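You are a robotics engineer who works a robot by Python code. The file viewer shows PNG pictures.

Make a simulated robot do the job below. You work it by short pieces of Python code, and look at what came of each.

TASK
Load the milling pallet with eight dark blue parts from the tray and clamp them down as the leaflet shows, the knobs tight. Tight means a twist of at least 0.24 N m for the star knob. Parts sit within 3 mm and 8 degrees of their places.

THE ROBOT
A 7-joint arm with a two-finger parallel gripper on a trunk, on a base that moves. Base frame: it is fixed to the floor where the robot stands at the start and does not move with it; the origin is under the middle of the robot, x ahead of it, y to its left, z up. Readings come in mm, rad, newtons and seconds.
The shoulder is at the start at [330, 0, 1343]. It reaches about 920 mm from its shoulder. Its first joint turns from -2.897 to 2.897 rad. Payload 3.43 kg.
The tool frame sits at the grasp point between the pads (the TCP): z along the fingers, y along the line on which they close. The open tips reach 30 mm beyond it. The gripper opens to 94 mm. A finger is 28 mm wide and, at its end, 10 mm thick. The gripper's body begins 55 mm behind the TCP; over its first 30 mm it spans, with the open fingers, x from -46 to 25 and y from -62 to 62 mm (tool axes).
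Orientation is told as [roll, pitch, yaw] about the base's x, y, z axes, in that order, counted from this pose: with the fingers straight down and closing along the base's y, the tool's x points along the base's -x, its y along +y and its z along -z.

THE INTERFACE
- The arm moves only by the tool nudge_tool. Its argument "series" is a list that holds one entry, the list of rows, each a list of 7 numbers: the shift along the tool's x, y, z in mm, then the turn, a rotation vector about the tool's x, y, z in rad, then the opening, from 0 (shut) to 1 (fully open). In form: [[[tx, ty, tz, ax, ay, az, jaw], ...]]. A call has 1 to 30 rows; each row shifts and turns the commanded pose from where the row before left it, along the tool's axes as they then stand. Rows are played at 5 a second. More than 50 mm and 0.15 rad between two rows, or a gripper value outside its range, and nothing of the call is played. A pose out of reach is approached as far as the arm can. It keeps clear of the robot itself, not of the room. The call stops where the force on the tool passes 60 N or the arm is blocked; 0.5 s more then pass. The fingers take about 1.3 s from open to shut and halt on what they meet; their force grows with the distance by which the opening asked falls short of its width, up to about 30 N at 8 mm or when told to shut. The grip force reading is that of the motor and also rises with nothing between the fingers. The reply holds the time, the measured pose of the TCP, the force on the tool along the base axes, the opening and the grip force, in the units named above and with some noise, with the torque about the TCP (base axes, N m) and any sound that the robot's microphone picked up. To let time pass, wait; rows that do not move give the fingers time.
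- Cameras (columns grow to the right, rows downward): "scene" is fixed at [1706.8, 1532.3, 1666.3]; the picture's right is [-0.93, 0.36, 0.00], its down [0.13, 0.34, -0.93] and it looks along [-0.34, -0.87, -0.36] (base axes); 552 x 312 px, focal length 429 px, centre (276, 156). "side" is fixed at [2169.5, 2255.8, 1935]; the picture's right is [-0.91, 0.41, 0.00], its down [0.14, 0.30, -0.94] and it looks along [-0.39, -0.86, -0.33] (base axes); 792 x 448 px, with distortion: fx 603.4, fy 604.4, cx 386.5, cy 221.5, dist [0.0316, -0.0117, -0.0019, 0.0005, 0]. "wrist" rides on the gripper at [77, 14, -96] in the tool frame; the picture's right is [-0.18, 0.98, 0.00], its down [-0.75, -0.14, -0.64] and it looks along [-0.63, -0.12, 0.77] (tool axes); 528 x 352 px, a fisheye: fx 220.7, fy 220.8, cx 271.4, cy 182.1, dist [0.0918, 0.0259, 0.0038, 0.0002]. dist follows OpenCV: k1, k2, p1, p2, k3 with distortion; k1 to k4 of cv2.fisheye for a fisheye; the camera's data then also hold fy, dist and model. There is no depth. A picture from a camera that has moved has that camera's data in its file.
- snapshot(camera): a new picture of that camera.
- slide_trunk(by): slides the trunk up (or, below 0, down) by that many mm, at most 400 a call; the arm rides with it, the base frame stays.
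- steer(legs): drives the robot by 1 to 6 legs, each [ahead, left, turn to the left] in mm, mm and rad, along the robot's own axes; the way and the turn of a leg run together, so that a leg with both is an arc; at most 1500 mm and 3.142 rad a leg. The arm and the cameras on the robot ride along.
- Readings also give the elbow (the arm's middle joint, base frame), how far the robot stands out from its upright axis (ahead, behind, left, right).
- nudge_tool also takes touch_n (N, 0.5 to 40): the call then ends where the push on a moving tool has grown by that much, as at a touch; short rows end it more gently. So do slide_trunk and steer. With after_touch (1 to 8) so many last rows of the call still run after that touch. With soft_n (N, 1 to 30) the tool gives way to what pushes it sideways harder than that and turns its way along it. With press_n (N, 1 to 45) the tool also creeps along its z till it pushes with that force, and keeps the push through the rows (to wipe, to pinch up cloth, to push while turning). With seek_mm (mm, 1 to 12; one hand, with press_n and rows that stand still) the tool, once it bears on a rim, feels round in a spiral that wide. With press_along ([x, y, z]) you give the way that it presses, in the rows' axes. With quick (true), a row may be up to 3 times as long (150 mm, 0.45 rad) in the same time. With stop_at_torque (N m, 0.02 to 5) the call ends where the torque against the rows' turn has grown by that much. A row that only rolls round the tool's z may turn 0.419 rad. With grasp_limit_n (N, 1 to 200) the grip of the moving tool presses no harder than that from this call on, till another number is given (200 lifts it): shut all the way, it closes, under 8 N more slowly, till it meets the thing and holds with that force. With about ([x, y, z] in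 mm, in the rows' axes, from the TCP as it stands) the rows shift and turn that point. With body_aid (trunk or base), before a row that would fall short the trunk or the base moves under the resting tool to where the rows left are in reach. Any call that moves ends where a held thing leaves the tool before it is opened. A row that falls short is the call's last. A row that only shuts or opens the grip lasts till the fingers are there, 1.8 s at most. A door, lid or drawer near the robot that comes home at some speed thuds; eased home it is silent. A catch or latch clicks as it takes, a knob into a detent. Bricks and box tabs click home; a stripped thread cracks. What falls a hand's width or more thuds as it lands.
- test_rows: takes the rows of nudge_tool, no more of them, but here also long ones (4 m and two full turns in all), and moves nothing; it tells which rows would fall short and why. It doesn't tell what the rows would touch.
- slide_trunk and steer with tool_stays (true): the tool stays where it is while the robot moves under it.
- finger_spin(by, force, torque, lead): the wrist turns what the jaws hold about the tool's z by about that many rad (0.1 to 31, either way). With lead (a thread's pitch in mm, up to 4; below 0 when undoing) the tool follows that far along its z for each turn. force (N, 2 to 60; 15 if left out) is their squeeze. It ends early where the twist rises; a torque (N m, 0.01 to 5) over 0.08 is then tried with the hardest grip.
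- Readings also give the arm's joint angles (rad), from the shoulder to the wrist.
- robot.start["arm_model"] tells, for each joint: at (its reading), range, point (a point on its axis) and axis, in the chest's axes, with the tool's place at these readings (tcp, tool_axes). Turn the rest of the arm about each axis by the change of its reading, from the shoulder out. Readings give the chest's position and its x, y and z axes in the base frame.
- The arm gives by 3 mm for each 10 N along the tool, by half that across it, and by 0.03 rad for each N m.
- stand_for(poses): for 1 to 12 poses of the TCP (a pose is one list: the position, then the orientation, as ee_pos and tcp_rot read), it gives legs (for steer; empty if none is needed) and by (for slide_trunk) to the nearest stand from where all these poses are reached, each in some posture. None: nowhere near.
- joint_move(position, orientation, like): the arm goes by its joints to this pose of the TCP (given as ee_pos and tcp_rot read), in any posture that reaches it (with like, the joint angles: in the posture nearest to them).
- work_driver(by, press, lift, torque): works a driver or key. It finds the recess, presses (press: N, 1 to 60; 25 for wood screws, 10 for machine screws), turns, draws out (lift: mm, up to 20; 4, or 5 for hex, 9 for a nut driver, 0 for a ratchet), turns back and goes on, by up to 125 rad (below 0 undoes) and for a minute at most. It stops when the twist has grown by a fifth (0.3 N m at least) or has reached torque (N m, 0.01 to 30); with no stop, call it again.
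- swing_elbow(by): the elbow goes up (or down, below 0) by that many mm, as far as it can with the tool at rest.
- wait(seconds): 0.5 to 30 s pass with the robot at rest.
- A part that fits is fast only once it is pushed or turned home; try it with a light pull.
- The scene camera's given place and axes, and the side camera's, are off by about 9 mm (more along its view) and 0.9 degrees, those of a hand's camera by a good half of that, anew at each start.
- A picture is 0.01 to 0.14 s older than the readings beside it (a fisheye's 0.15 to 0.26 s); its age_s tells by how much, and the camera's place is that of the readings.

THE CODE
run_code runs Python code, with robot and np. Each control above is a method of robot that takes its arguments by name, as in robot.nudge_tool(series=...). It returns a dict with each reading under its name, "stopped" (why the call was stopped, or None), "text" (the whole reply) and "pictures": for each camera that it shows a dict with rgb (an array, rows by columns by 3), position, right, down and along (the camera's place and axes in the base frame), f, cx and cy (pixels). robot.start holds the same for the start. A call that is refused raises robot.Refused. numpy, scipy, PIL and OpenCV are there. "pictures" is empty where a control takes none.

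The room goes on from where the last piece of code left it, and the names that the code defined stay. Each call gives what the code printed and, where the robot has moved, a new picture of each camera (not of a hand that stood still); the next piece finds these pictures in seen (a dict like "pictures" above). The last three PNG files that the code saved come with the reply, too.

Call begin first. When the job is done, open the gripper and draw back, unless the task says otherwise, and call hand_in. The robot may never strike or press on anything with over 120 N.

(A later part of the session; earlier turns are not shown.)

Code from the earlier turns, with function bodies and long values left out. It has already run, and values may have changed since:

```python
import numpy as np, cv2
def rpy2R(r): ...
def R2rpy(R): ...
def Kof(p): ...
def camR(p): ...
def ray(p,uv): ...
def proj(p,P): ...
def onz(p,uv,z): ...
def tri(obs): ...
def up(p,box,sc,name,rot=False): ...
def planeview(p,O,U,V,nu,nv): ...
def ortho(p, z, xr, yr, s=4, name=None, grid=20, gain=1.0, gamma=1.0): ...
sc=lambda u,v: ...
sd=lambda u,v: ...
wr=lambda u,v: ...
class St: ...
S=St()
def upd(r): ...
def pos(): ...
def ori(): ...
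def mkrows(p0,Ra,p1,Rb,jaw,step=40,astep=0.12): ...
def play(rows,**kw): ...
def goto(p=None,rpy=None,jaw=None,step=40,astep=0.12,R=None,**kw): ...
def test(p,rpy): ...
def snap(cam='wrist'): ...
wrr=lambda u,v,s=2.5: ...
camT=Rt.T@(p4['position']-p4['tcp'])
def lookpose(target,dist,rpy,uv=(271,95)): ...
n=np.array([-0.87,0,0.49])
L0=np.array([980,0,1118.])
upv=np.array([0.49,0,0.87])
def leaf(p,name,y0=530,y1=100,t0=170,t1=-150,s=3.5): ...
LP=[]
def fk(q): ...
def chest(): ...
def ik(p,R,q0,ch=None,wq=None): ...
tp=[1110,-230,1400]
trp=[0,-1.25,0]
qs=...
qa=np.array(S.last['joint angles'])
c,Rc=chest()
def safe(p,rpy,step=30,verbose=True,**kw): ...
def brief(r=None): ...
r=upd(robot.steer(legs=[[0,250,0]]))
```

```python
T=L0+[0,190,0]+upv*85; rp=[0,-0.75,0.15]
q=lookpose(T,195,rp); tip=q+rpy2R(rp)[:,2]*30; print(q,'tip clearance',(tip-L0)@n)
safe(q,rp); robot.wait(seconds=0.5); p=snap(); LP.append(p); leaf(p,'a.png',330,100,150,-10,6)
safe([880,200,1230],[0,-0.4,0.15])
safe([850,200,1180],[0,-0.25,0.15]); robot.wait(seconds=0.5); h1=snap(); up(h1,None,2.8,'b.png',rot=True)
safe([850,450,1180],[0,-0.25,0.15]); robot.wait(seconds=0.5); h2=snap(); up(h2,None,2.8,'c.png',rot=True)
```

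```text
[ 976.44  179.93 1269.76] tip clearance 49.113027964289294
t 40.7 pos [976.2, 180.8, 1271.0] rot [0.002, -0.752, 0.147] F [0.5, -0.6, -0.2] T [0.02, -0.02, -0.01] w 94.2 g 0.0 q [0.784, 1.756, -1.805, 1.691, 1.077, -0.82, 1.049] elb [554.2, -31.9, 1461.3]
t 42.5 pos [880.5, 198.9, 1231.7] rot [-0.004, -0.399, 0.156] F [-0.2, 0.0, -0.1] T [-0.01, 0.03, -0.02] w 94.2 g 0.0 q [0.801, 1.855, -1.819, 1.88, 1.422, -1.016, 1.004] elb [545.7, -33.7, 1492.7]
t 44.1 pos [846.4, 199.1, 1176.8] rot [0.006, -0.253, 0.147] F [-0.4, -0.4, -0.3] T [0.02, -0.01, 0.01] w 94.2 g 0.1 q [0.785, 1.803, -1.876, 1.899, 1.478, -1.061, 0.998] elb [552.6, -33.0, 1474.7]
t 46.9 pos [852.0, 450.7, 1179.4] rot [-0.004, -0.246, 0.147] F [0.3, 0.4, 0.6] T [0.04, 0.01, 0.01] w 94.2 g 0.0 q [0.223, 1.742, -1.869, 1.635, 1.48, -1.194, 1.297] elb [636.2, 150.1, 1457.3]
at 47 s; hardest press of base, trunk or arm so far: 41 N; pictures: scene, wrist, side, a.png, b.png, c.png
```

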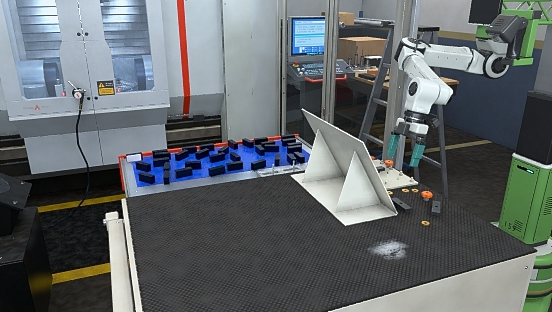

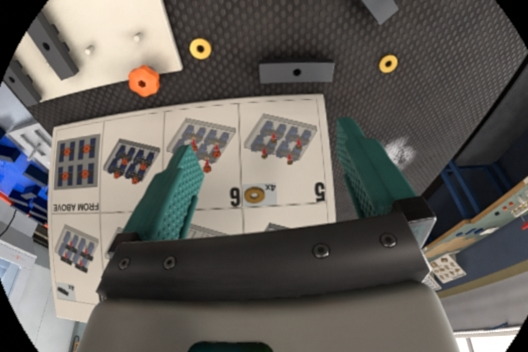

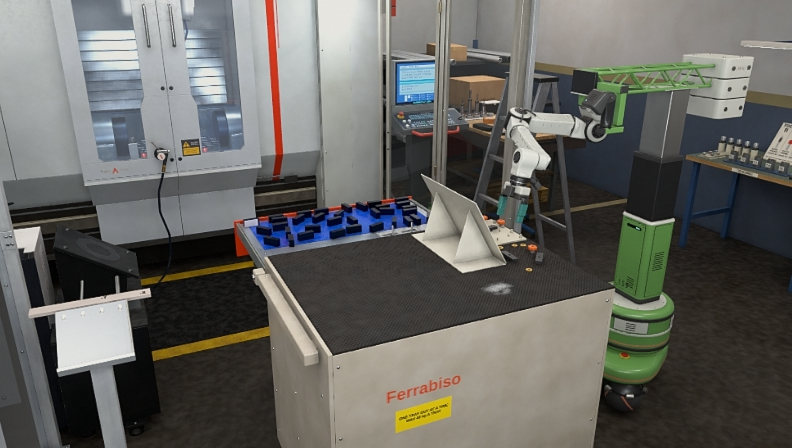

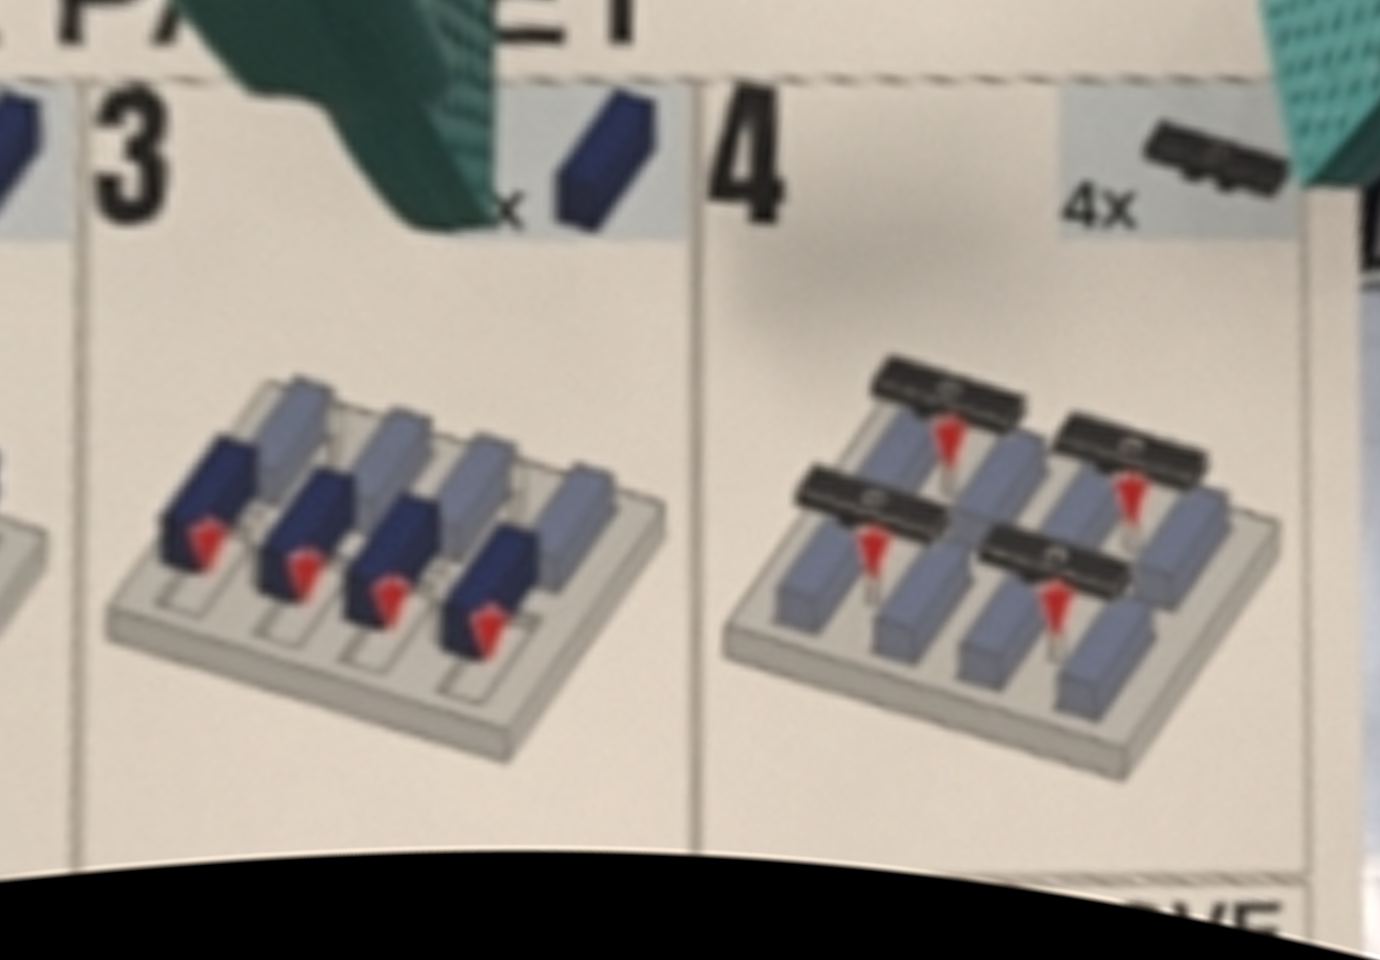

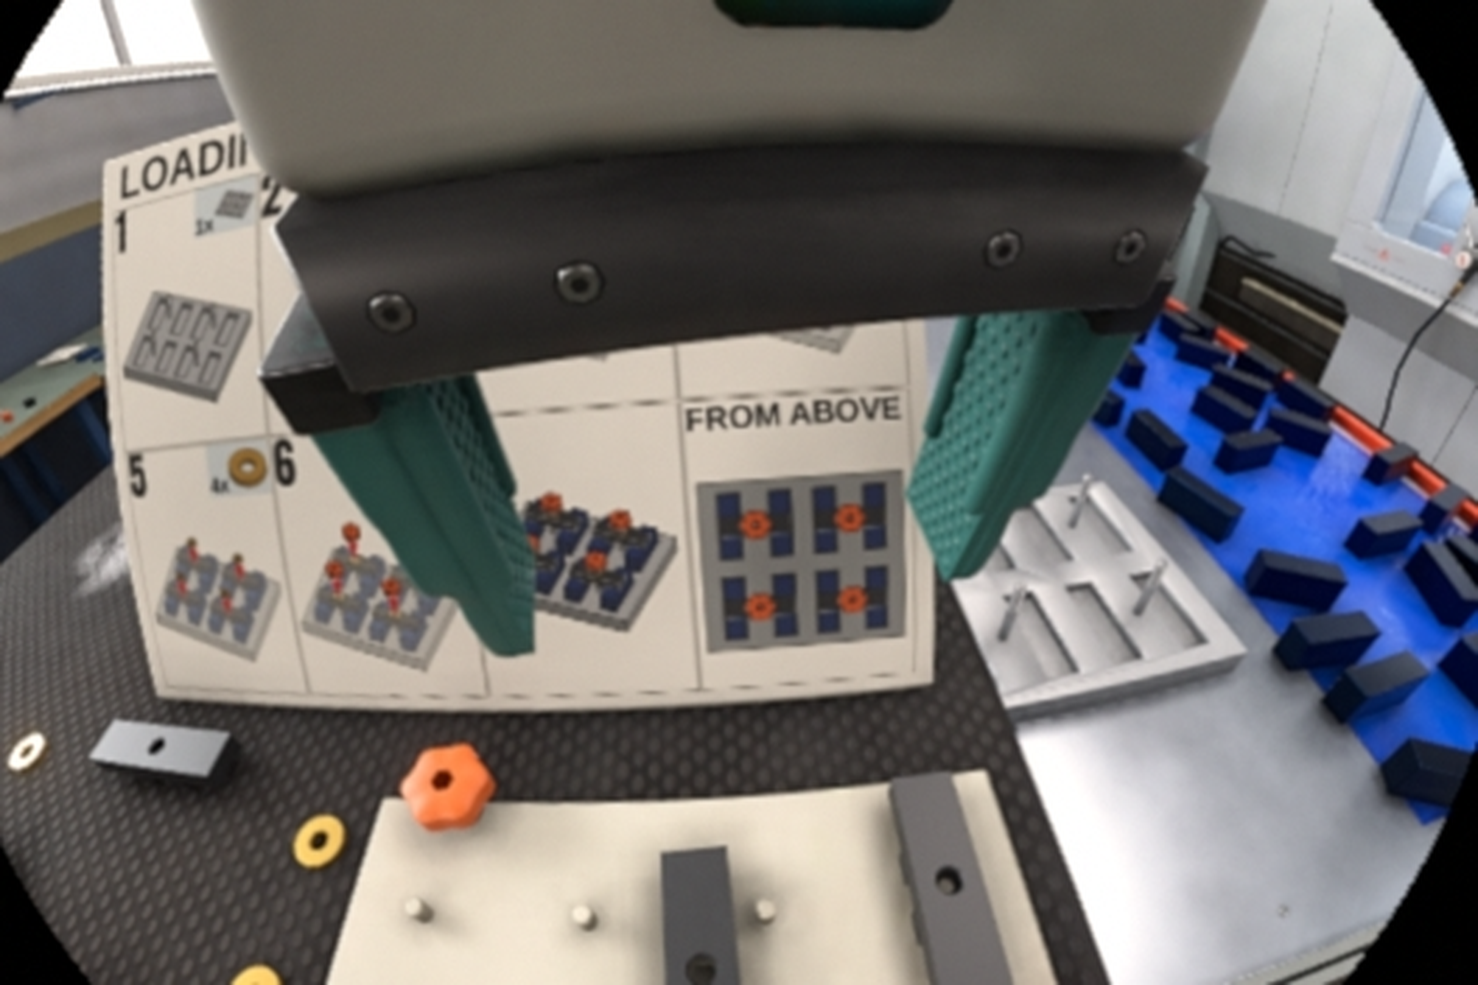

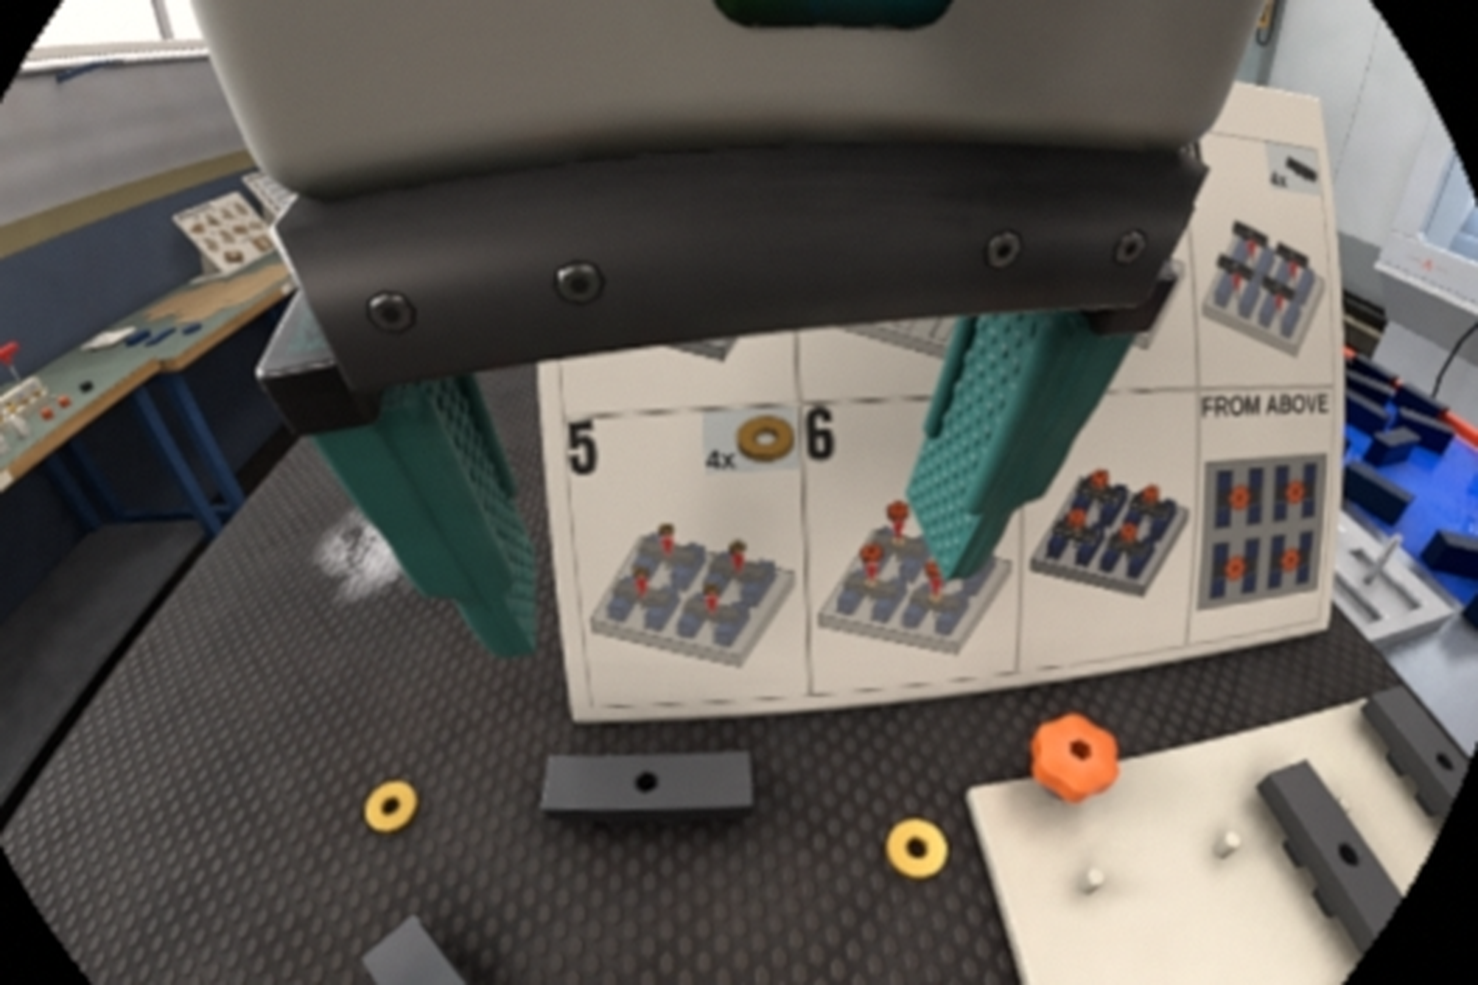

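```python
HP=[]
for i,q in enumerate([[740,470,1170],[740,300,1170],[740,160,1170]]):
    safe(q,[0,-0.1,0.15]); robot.wait(seconds=0.5); h=snap(); HP.append(h); up(h,None,2.8,'abc'[i]+'.png',rot=True)
```

```text
t 48.6 pos [741.1, 473.3, 1170.2] rot [0.001, -0.103, 0.154] F [0.0, 0.5, -0.8] T [-0.03, -0.03, -0.06] w 94.2 g 0.0 q [0.243, 1.752, -1.827, 1.908, 1.555, -1.26, 1.504] elb [634.1, 144.9, 1463.8]
t 50.7 pos [738.2, 298.5, 1169.7] rot [0.002, -0.103, 0.154] F [0.4, 0.2, -0.5] T [0.01, -0.01, 0.01] w 94.2 g 0.1 q [0.679, 1.812, -1.852, 2.164, 1.515, -1.176, 1.325] elb [575.9, 2.2, 1488.0]
t 52.5 pos [738.7, 160.1, 1171.4] rot [-0.001, -0.097, 0.146] F [-0.3, 0.3, 0.2] T [0.0, -0.01, 0.01] w 94.2 g 0.1 q [0.988, 1.841, -1.855, 2.19, 1.545, -1.136, 1.037] elb [494.5, -82.2, 1489.3]
at 53 s; hardest press of base, trunk or arm so far: 41 N; pictures: scene, wrist, side, a.png, b.png, c.png
```

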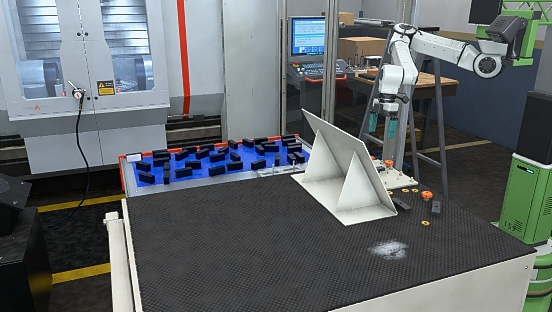

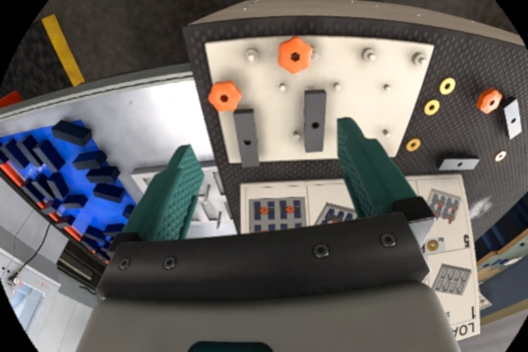

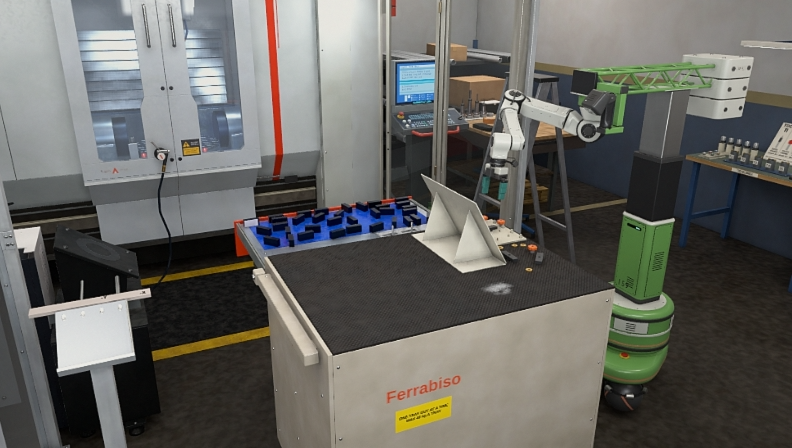

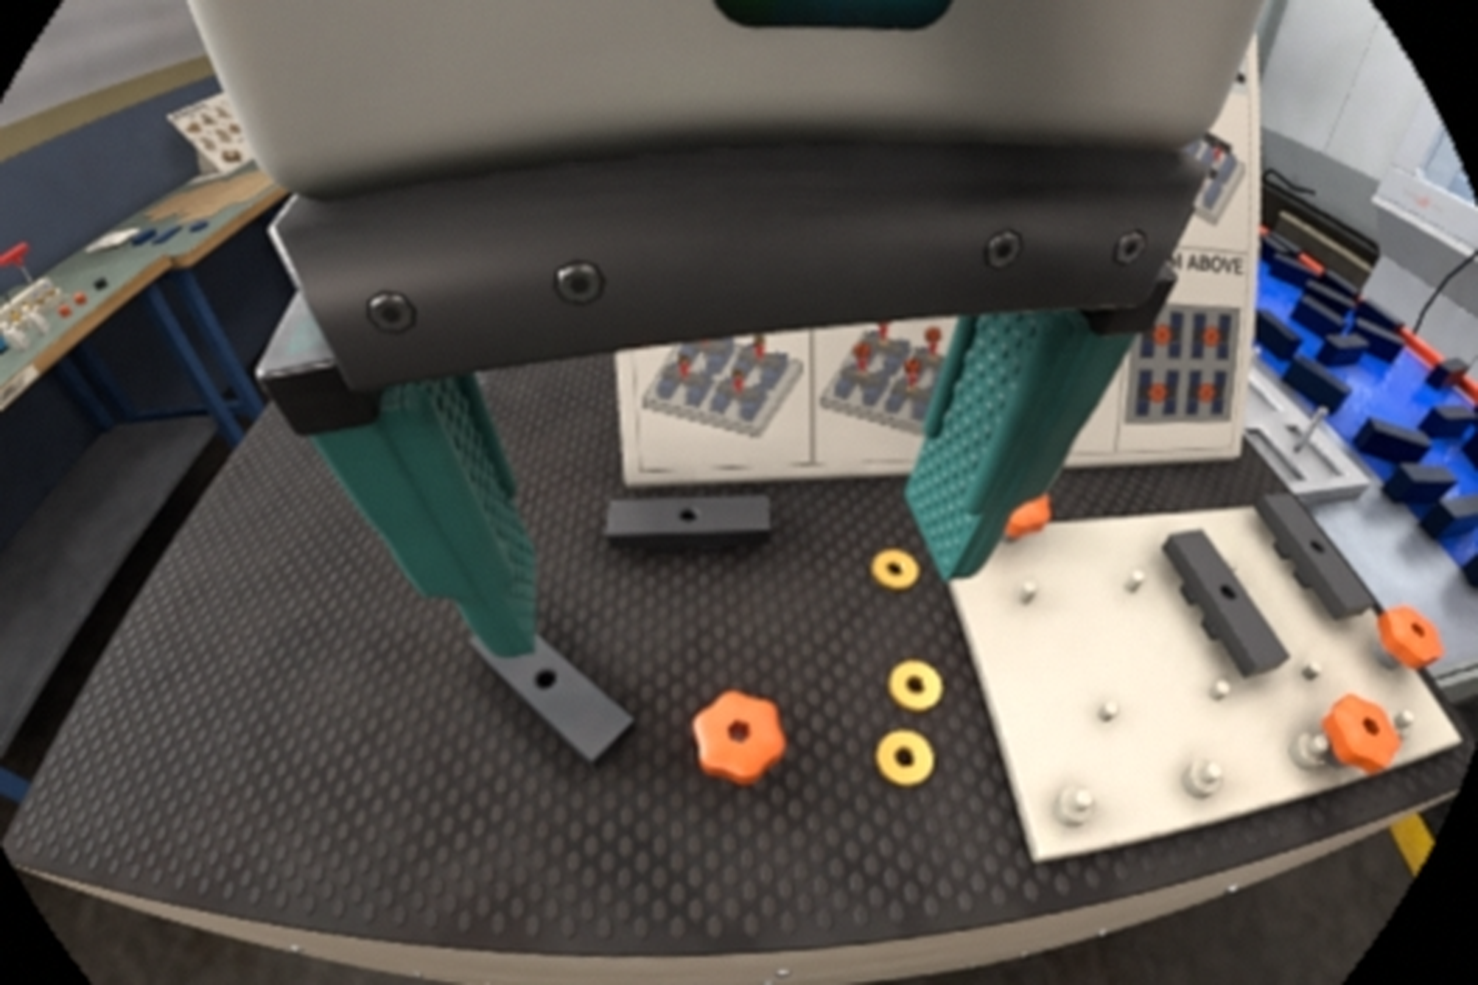

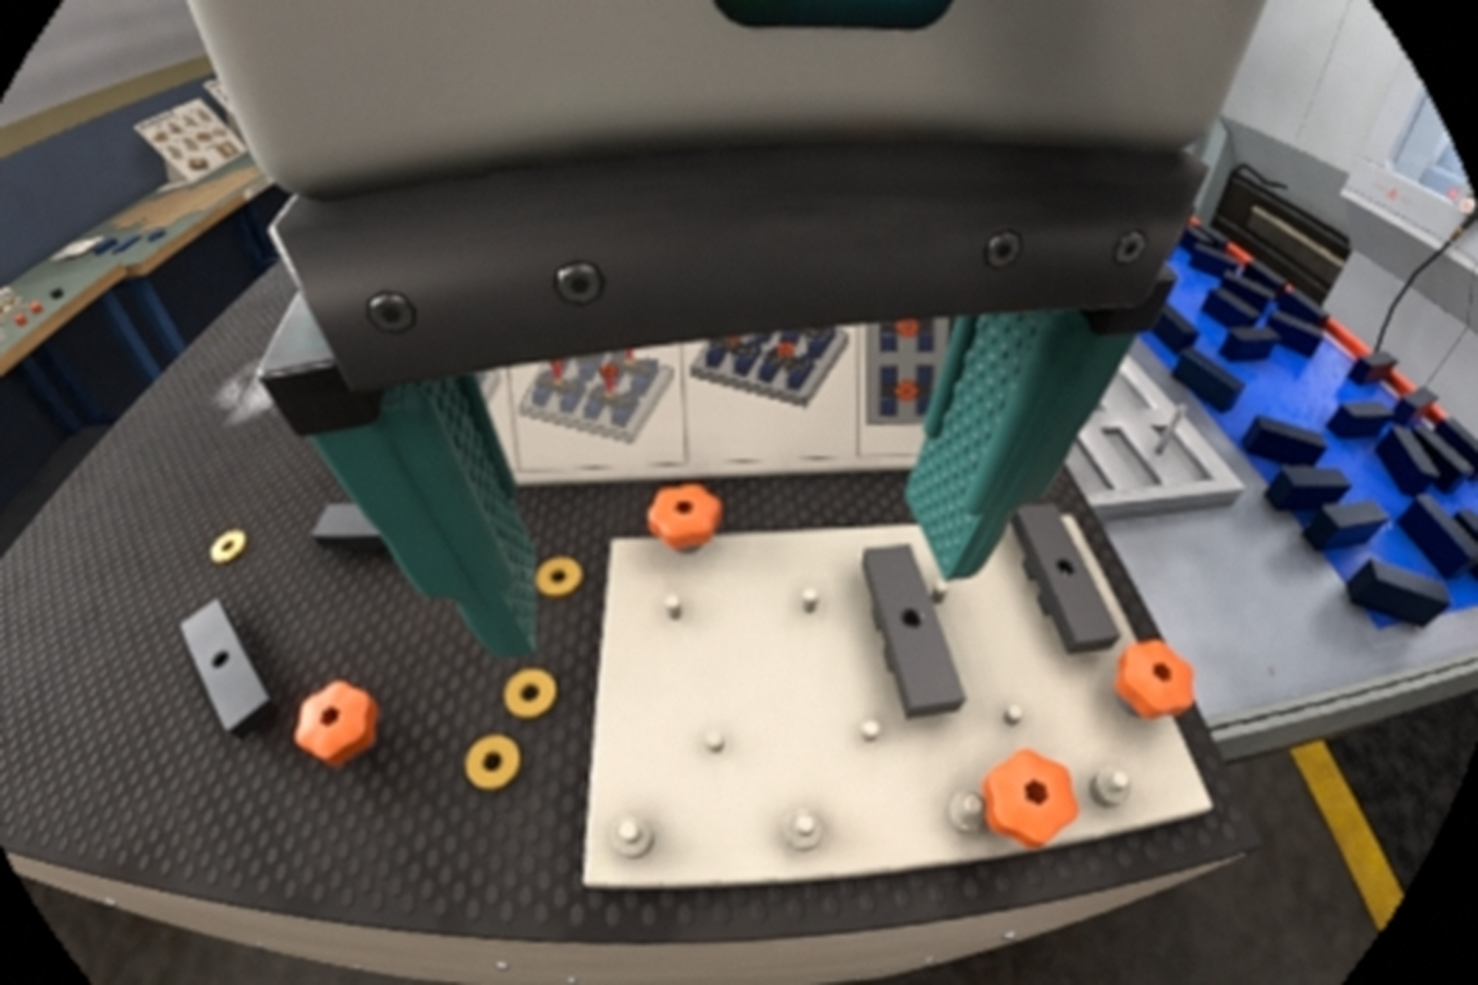

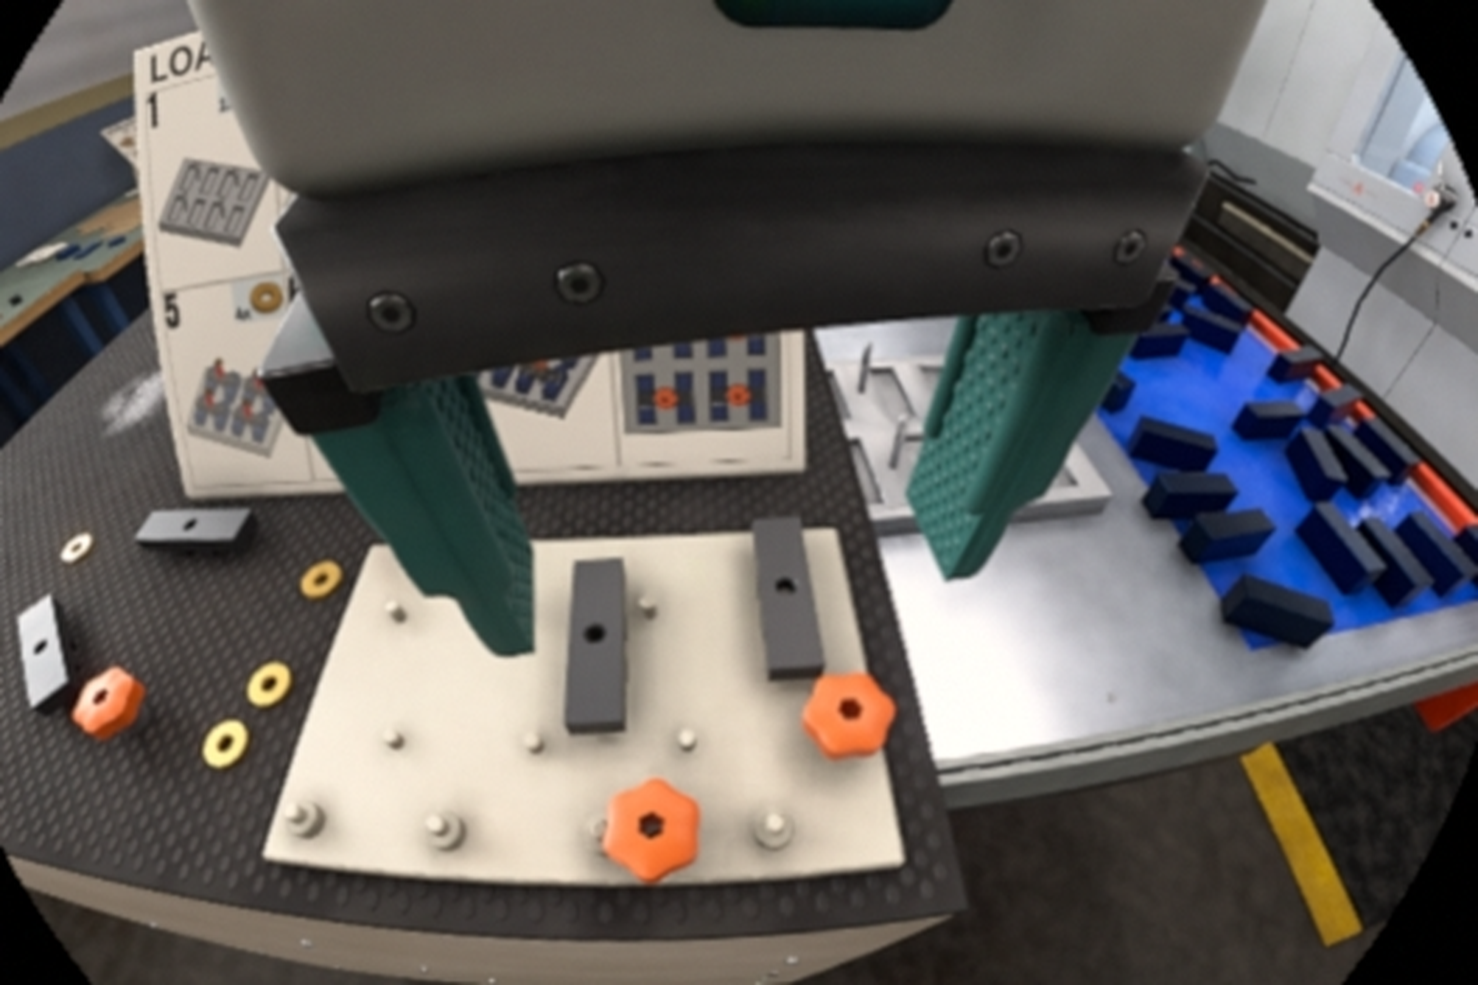

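```python
w28=lambda u,v:wrr(u,v,2.8)
F={'wA':[(0,895,568),(1,559,576),(2,321,579)],'wB':[(0,915,684),(1,530,692),(2,269,683)],'wC':[(0,905,757),(1,492,761),(2,226,743)],'wD':[(1,228,546),(2,77,547),(4,391,805)],
'k1':[(0,738,731),(1,329,716),(2,100,696)],'k2':[(0,1370,725),(1,1036,792),(2,651,824)],'k3':[(0,1417,629),(1,1162,672),(2,850,708)],'k4':[(1,684,507),(3,442,779),(4,1080,749)],
's1':[(0,688,514),(2,190,524),(4,647,781),(3,157,745)],'s2':[(0,546,678),(1,221,659),(2,41,647)],'s3':[(0,1228,591),(1,912,617),(2,595,633)],'s4':[(0,1317,546),(1,1065,566),(2,786,584)],
'bNL':[(0,1034,858),(1,586,883),(2,265,855)],'bNR':[(0,1462,741),(1,1212,805),(2,904,860)],'peg':[(0,1109,709),(1,715,741),(2,392,738)],'peg2':[(0,1079,802),(1,628,832),(2,295,813)]}
IM=HP+[h1,h2]; X0={}
for k,v in F.items():
    X0[k],e=tri([(IM[i],w28(u,vv)) for i,u,vv in v]); print(k,X0[k],e)
rs=[robot.wait(seconds=0.5) for i in range(8)]
print(np.std([r['ee_pos'] for r in rs],0),1000*np.std([r['tcp_rot'] for r in rs],0),1000*np.std([r['joint angles'] for r in rs],0),np.std([r['wrist_force'] for r in rs],0))
print([r['ee_pos'] for r in rs])
ps=[robot.snapshot(camera='wrist')['pictures']['wrist'] for i in range(4)]
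for p in ps: print(p['position'],p['along']*1000,p['right']*1000)
```

```text
wA [ 839.08  380.12 1003.89] [0.46, 0.9, 0.51]
wB [ 773.47  384.93 1004.12] [0.65, 0.97, 0.52]
wC [ 740.26  396.71 1004.01] [0.77, 0.89, 0.33]
wD [ 862.75  601.33 1003.9 ] [0.28, 0.29, 0.22]
k1 [ 747.93  466.61 1026.12] [0.74, 0.89, 0.41]
k2 [ 706.89  186.01 1035.95] [0.63, 1.01, 0.53]
k3 [ 747.17  110.62 1035.82] [0.53, 0.76, 0.4]
k4 [ 857.38  312.94 1034.4 ] [0.4, 0.39, 0.29]
s1 [ 870.13  486.31 1017.66] [0.44, 0.49, 0.75, 0.46]
s2 [ 777.01  548.44 1017.05] [0.43, 0.78, 0.4]
s3 [ 791.25  213.3  1027.36] [0.59, 1.01, 0.47]
s4 [ 812.9   127.97 1027.54] [0.57, 0.55, 0.43]
bNL [ 691.82  352.63 1005.31] [1.05, 1.65, 0.98]
bNR [ 693.03   93.68 1009.84] [1.25, 1.21, 0.54]
peg [ 745.61  301.83 1014.38] [0.57, 1.06, 0.59]
peg2 [ 707.79  334.49 1019.48] [1.12, 1.24, 0.55]
[0.   0.   0.03] [0. 0. 0.] [0.   0.   0.   0.   0.   0.   0.66] [0.52 0.4  0.37]
[[738.7, 159.9, 1171.2], [738.7, 159.9, 1171.1], [738.7, 159.9, 1171.1], [738.7, 159.9, 1171.1], [738.7, 159.9, 1171.1], [738.7, 159.9, 1171.1], [738.7, 159.9, 1171.1], [738.7, 159.9, 1171.1]]
[ 650.4  162.5 1259.8] [ 713.   -16.2 -700.9] [ 37.4 999.2  15.1]
[ 650.4  162.5 1259.8] [ 713.   -16.2 -700.9] [ 37.4 999.2  15.1]
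[ 650.4  162.5 1259.8] [ 713.   -16.2 -700.9] [ 37.4 999.2  15.1]
[ 650.4  162.5 1259.8] [ 713.   -16.2 -700.9] [ 37.4 999.2  15.1]
at 57 s; hardest press of base, trunk or arm so far: 41 N; pictures: scene, wrist, side
```

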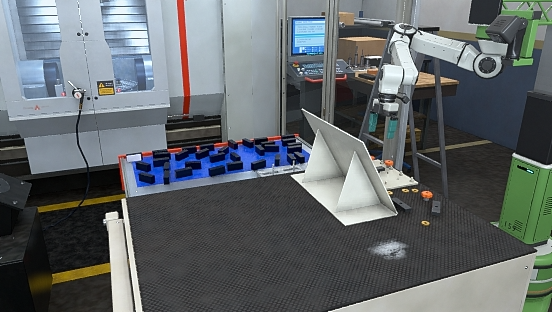

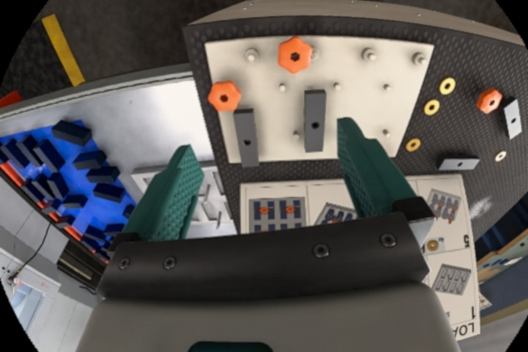

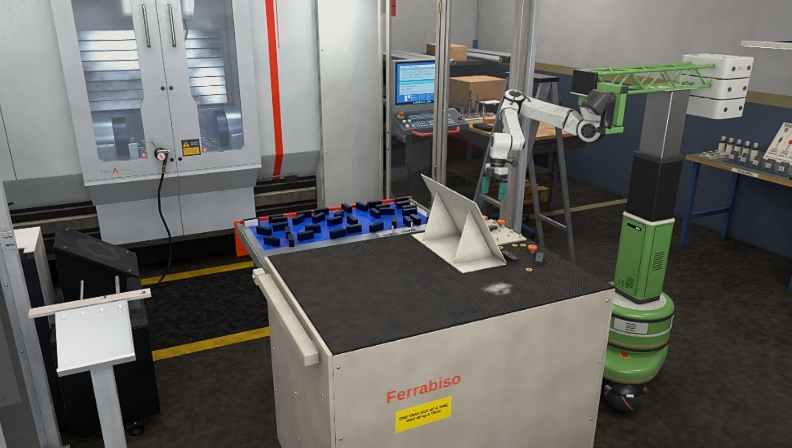

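```python
def shot(w=0.5):
    upd(robot.wait(seconds=w)); return snap()
CP=[]
ctr=np.array([780,400,1004.])
views=[(0.15,-0.1,0,230,(271,110)),(-0.6,0,0,230,(271,100)),(-1.3,0,0,230,(271,100)),(-1.3,-0.25,0.1,260,(250,80)),(-0.6,0.1,-0.2,280,(271,130)),(0.15,0.15,0,260,(271,150)),(0.15,-0.35,0.2,250,(271,70)),(0.9,0,0,230,(271,100)),(1.6,0,0,230,(271,100)),(1.6,-0.25,-0.15,270,(290,80)),(2.3,0,0,240,(271,70)),(3.0,0,0,250,(271,50))]
for yaw,pit,rol,d,uv in views:
    q=lookpose(ctr,d,[rol,pit,yaw],uv); R=rpy2R([rol,pit,yaw]); print(q,'cam',q+R@camT)
```

```text
[ 763.21  398.94 1119.66] cam [ 675.44  400.42 1208.86]
[ 783.28  397.42 1124.22] cam [ 727.77  453.06 1221.62]
[ 780.84  395.92 1124.22] cam [ 774.24  474.23 1221.62]
[ 779.91  419.16 1159.45] cam [ 758.    515.99 1235.65]
[ 777.25  449.59 1156.17] cam [ 740.46  515.53 1255.97]
[ 741.34  405.45 1135.1 ] cam [ 678.05  410.63 1242.94]
[ 762.63  363.02 1148.67] cam [ 658.31  342.14 1214.58]
[ 782.81  403.08 1124.22] cam [ 723.38  351.66 1221.62]
[ 780.16  404.17 1124.22] cam [ 767.84  326.55 1221.62]
[ 779.75  368.45 1166.82] cam [ 753.65  269.53 1238.91]
[ 763.69  425.97 1141.77] cam [ 804.27  358.67 1239.17]
[ 733.28  415.27 1154.86] cam [ 807.67  389.94 1252.26]
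at 57 s; hardest press of base, trunk or arm so far: 41 N; pictures: none, as the robot has not moved
```

```python
for yaw,pit,rol,d,uv in views:
    q=lookpose(ctr,d,[rol,pit,yaw],uv)
    safe(q,[rol,pit,yaw],astep=0.12); CP.append(shot())
def sheet(ims,name,cols=4,sc=1):
    ims=[i['rgb'] if isinstance(i,dict) else i for i in ims]; h,w=ims[0].shape[:2]
    rows=(len(ims)+cols-1)//cols; A=np.zeros((rows*h,cols*w,3),np.uint8)
    for k,i in enumerate(ims): A[k//cols*h:(k//cols+1)*h,k%cols*w:(k%cols+1)*w]=i
    up(A,None,sc,name)
sheet(CP,'a.png',3)
```

```text
t 59.4 pos [764.2, 397.9, 1119.4] rot [-0.006, -0.097, 0.144] F [0.0, 0.1, 1.0] T [-0.01, 0.03, 0.01] w 94.2 g 0.2 q [0.384, 1.689, -1.916, 1.925, 1.463, -1.196, 1.41] elb [625.3, 91.1, 1435.8]
t 61.7 pos [784.8, 396.3, 1123.7] rot [0.002, 0.001, -0.595] F [-0.3, 0.4, -0.4] T [0.04, 0.02, 0.04] w 94.2 g 0.0 q [0.356, 1.679, -1.866, 1.78, 1.62, -1.257, 1.991] elb [629.6, 103.8, 1428.3]
t 63.8 pos [780.9, 395.7, 1126.4] rot [0.002, 0.003, -1.304] F [-0.3, 1.2, 0.5] T [0.0, 0.05, -0.02] w 94.2 g 0.0 q [0.358, 1.7, -1.871, 1.799, 1.632, -1.246, 2.712] elb [628.2, 103.4, 1432.3]
t 65.9 pos [778.1, 419.0, 1157.1] rot [0.1, -0.247, -1.302] F [-0.2, 0.3, -0.4] T [0.01, -0.01, 0.0] w 94.2 g 0.1 q [0.211, 1.796, -1.937, 1.822, 1.539, -1.375, 2.878] elb [637.7, 157.3, 1473.0]
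t 68.3 pos [778.8, 451.3, 1156.7] rot [-0.203, 0.104, -0.599] F [0.5, -0.1, 0.6] T [-0.02, -0.02, -0.02] w 94.2 g 0.0 q [0.131, 1.684, -1.792, 1.48, 1.871, -1.52, 1.888] elb [644.4, 184.6, 1428.5]
t 70.5 pos [741.2, 403.0, 1134.6] rot [0.0, 0.148, 0.157] F [0.3, -0.5, 0.5] T [0.03, 0.02, 0.0] w 94.2 g 0.0 q [0.356, 1.641, -1.772, 1.815, 1.735, -1.403, 1.264] elb [630.1, 104.9, 1414.4]
t 72.5 pos [763.7, 362.4, 1148.4] rot [0.199, -0.352, 0.148] F [0.1, 0.8, 0.6] T [0.01, 0.01, 0.02] w 94.2 g 0.1 q [0.672, 1.606, -1.841, 2.176, 1.108, -1.073, 1.452] elb [581.8, -2.6, 1397.1]
t 74.7 pos [782.3, 404.5, 1125.3] rot [-0.001, -0.003, 0.902] F [-0.8, 0.8, 0.3] T [-0.02, 0.01, 0.0] w 94.2 g 0.0 q [0.337, 1.663, -1.866, 1.772, 1.604, -1.26, 0.511] elb [631.0, 107.9, 1429.9]
t 76.9 pos [779.6, 404.8, 1124.6] rot [0.003, 0.0, 1.596] F [0.6, -0.9, -0.4] T [-0.04, -0.01, -0.01] w 94.2 g 0.0 q [0.339, 1.679, -1.866, 1.784, 1.62, -1.26, -0.178] elb [631.5, 109.7, 1427.5]
t 78.4 pos [778.4, 368.7, 1167.1] rot [-0.157, -0.252, 1.606] F [-0.5, -0.4, -0.3] T [-0.03, 0.01, -0.04] w 94.2 g 0.0 q [0.611, 1.686, -1.787, 2.032, 1.459, -1.052, -0.136] elb [591.9, 17.1, 1434.8]
t 80.7 pos [765.1, 424.6, 1140.8] rot [0.002, -0.002, 2.301] F [0.8, 0.2, -0.8] T [0.02, -0.03, 0.01] w 94.2 g 0.0 q [0.307, 1.707, -1.847, 1.815, 1.641, -1.271, -0.827] elb [630.9, 121.5, 1443.8]
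t 82.8 pos [731.1, 415.7, 1154.3] rot [0.0, -0.001, 3.0] F [0.1, 0.6, 0.0] T [-0.03, 0.0, 0.0] w 94.2 g 0.0 q [0.367, 1.723, -1.819, 1.962, 1.62, -1.285, -1.435] elb [626.8, 100.6, 1450.8]
at 83 s; hardest press of base, trunk or arm so far: 41 N; pictures: scene, wrist, side, a.png
```

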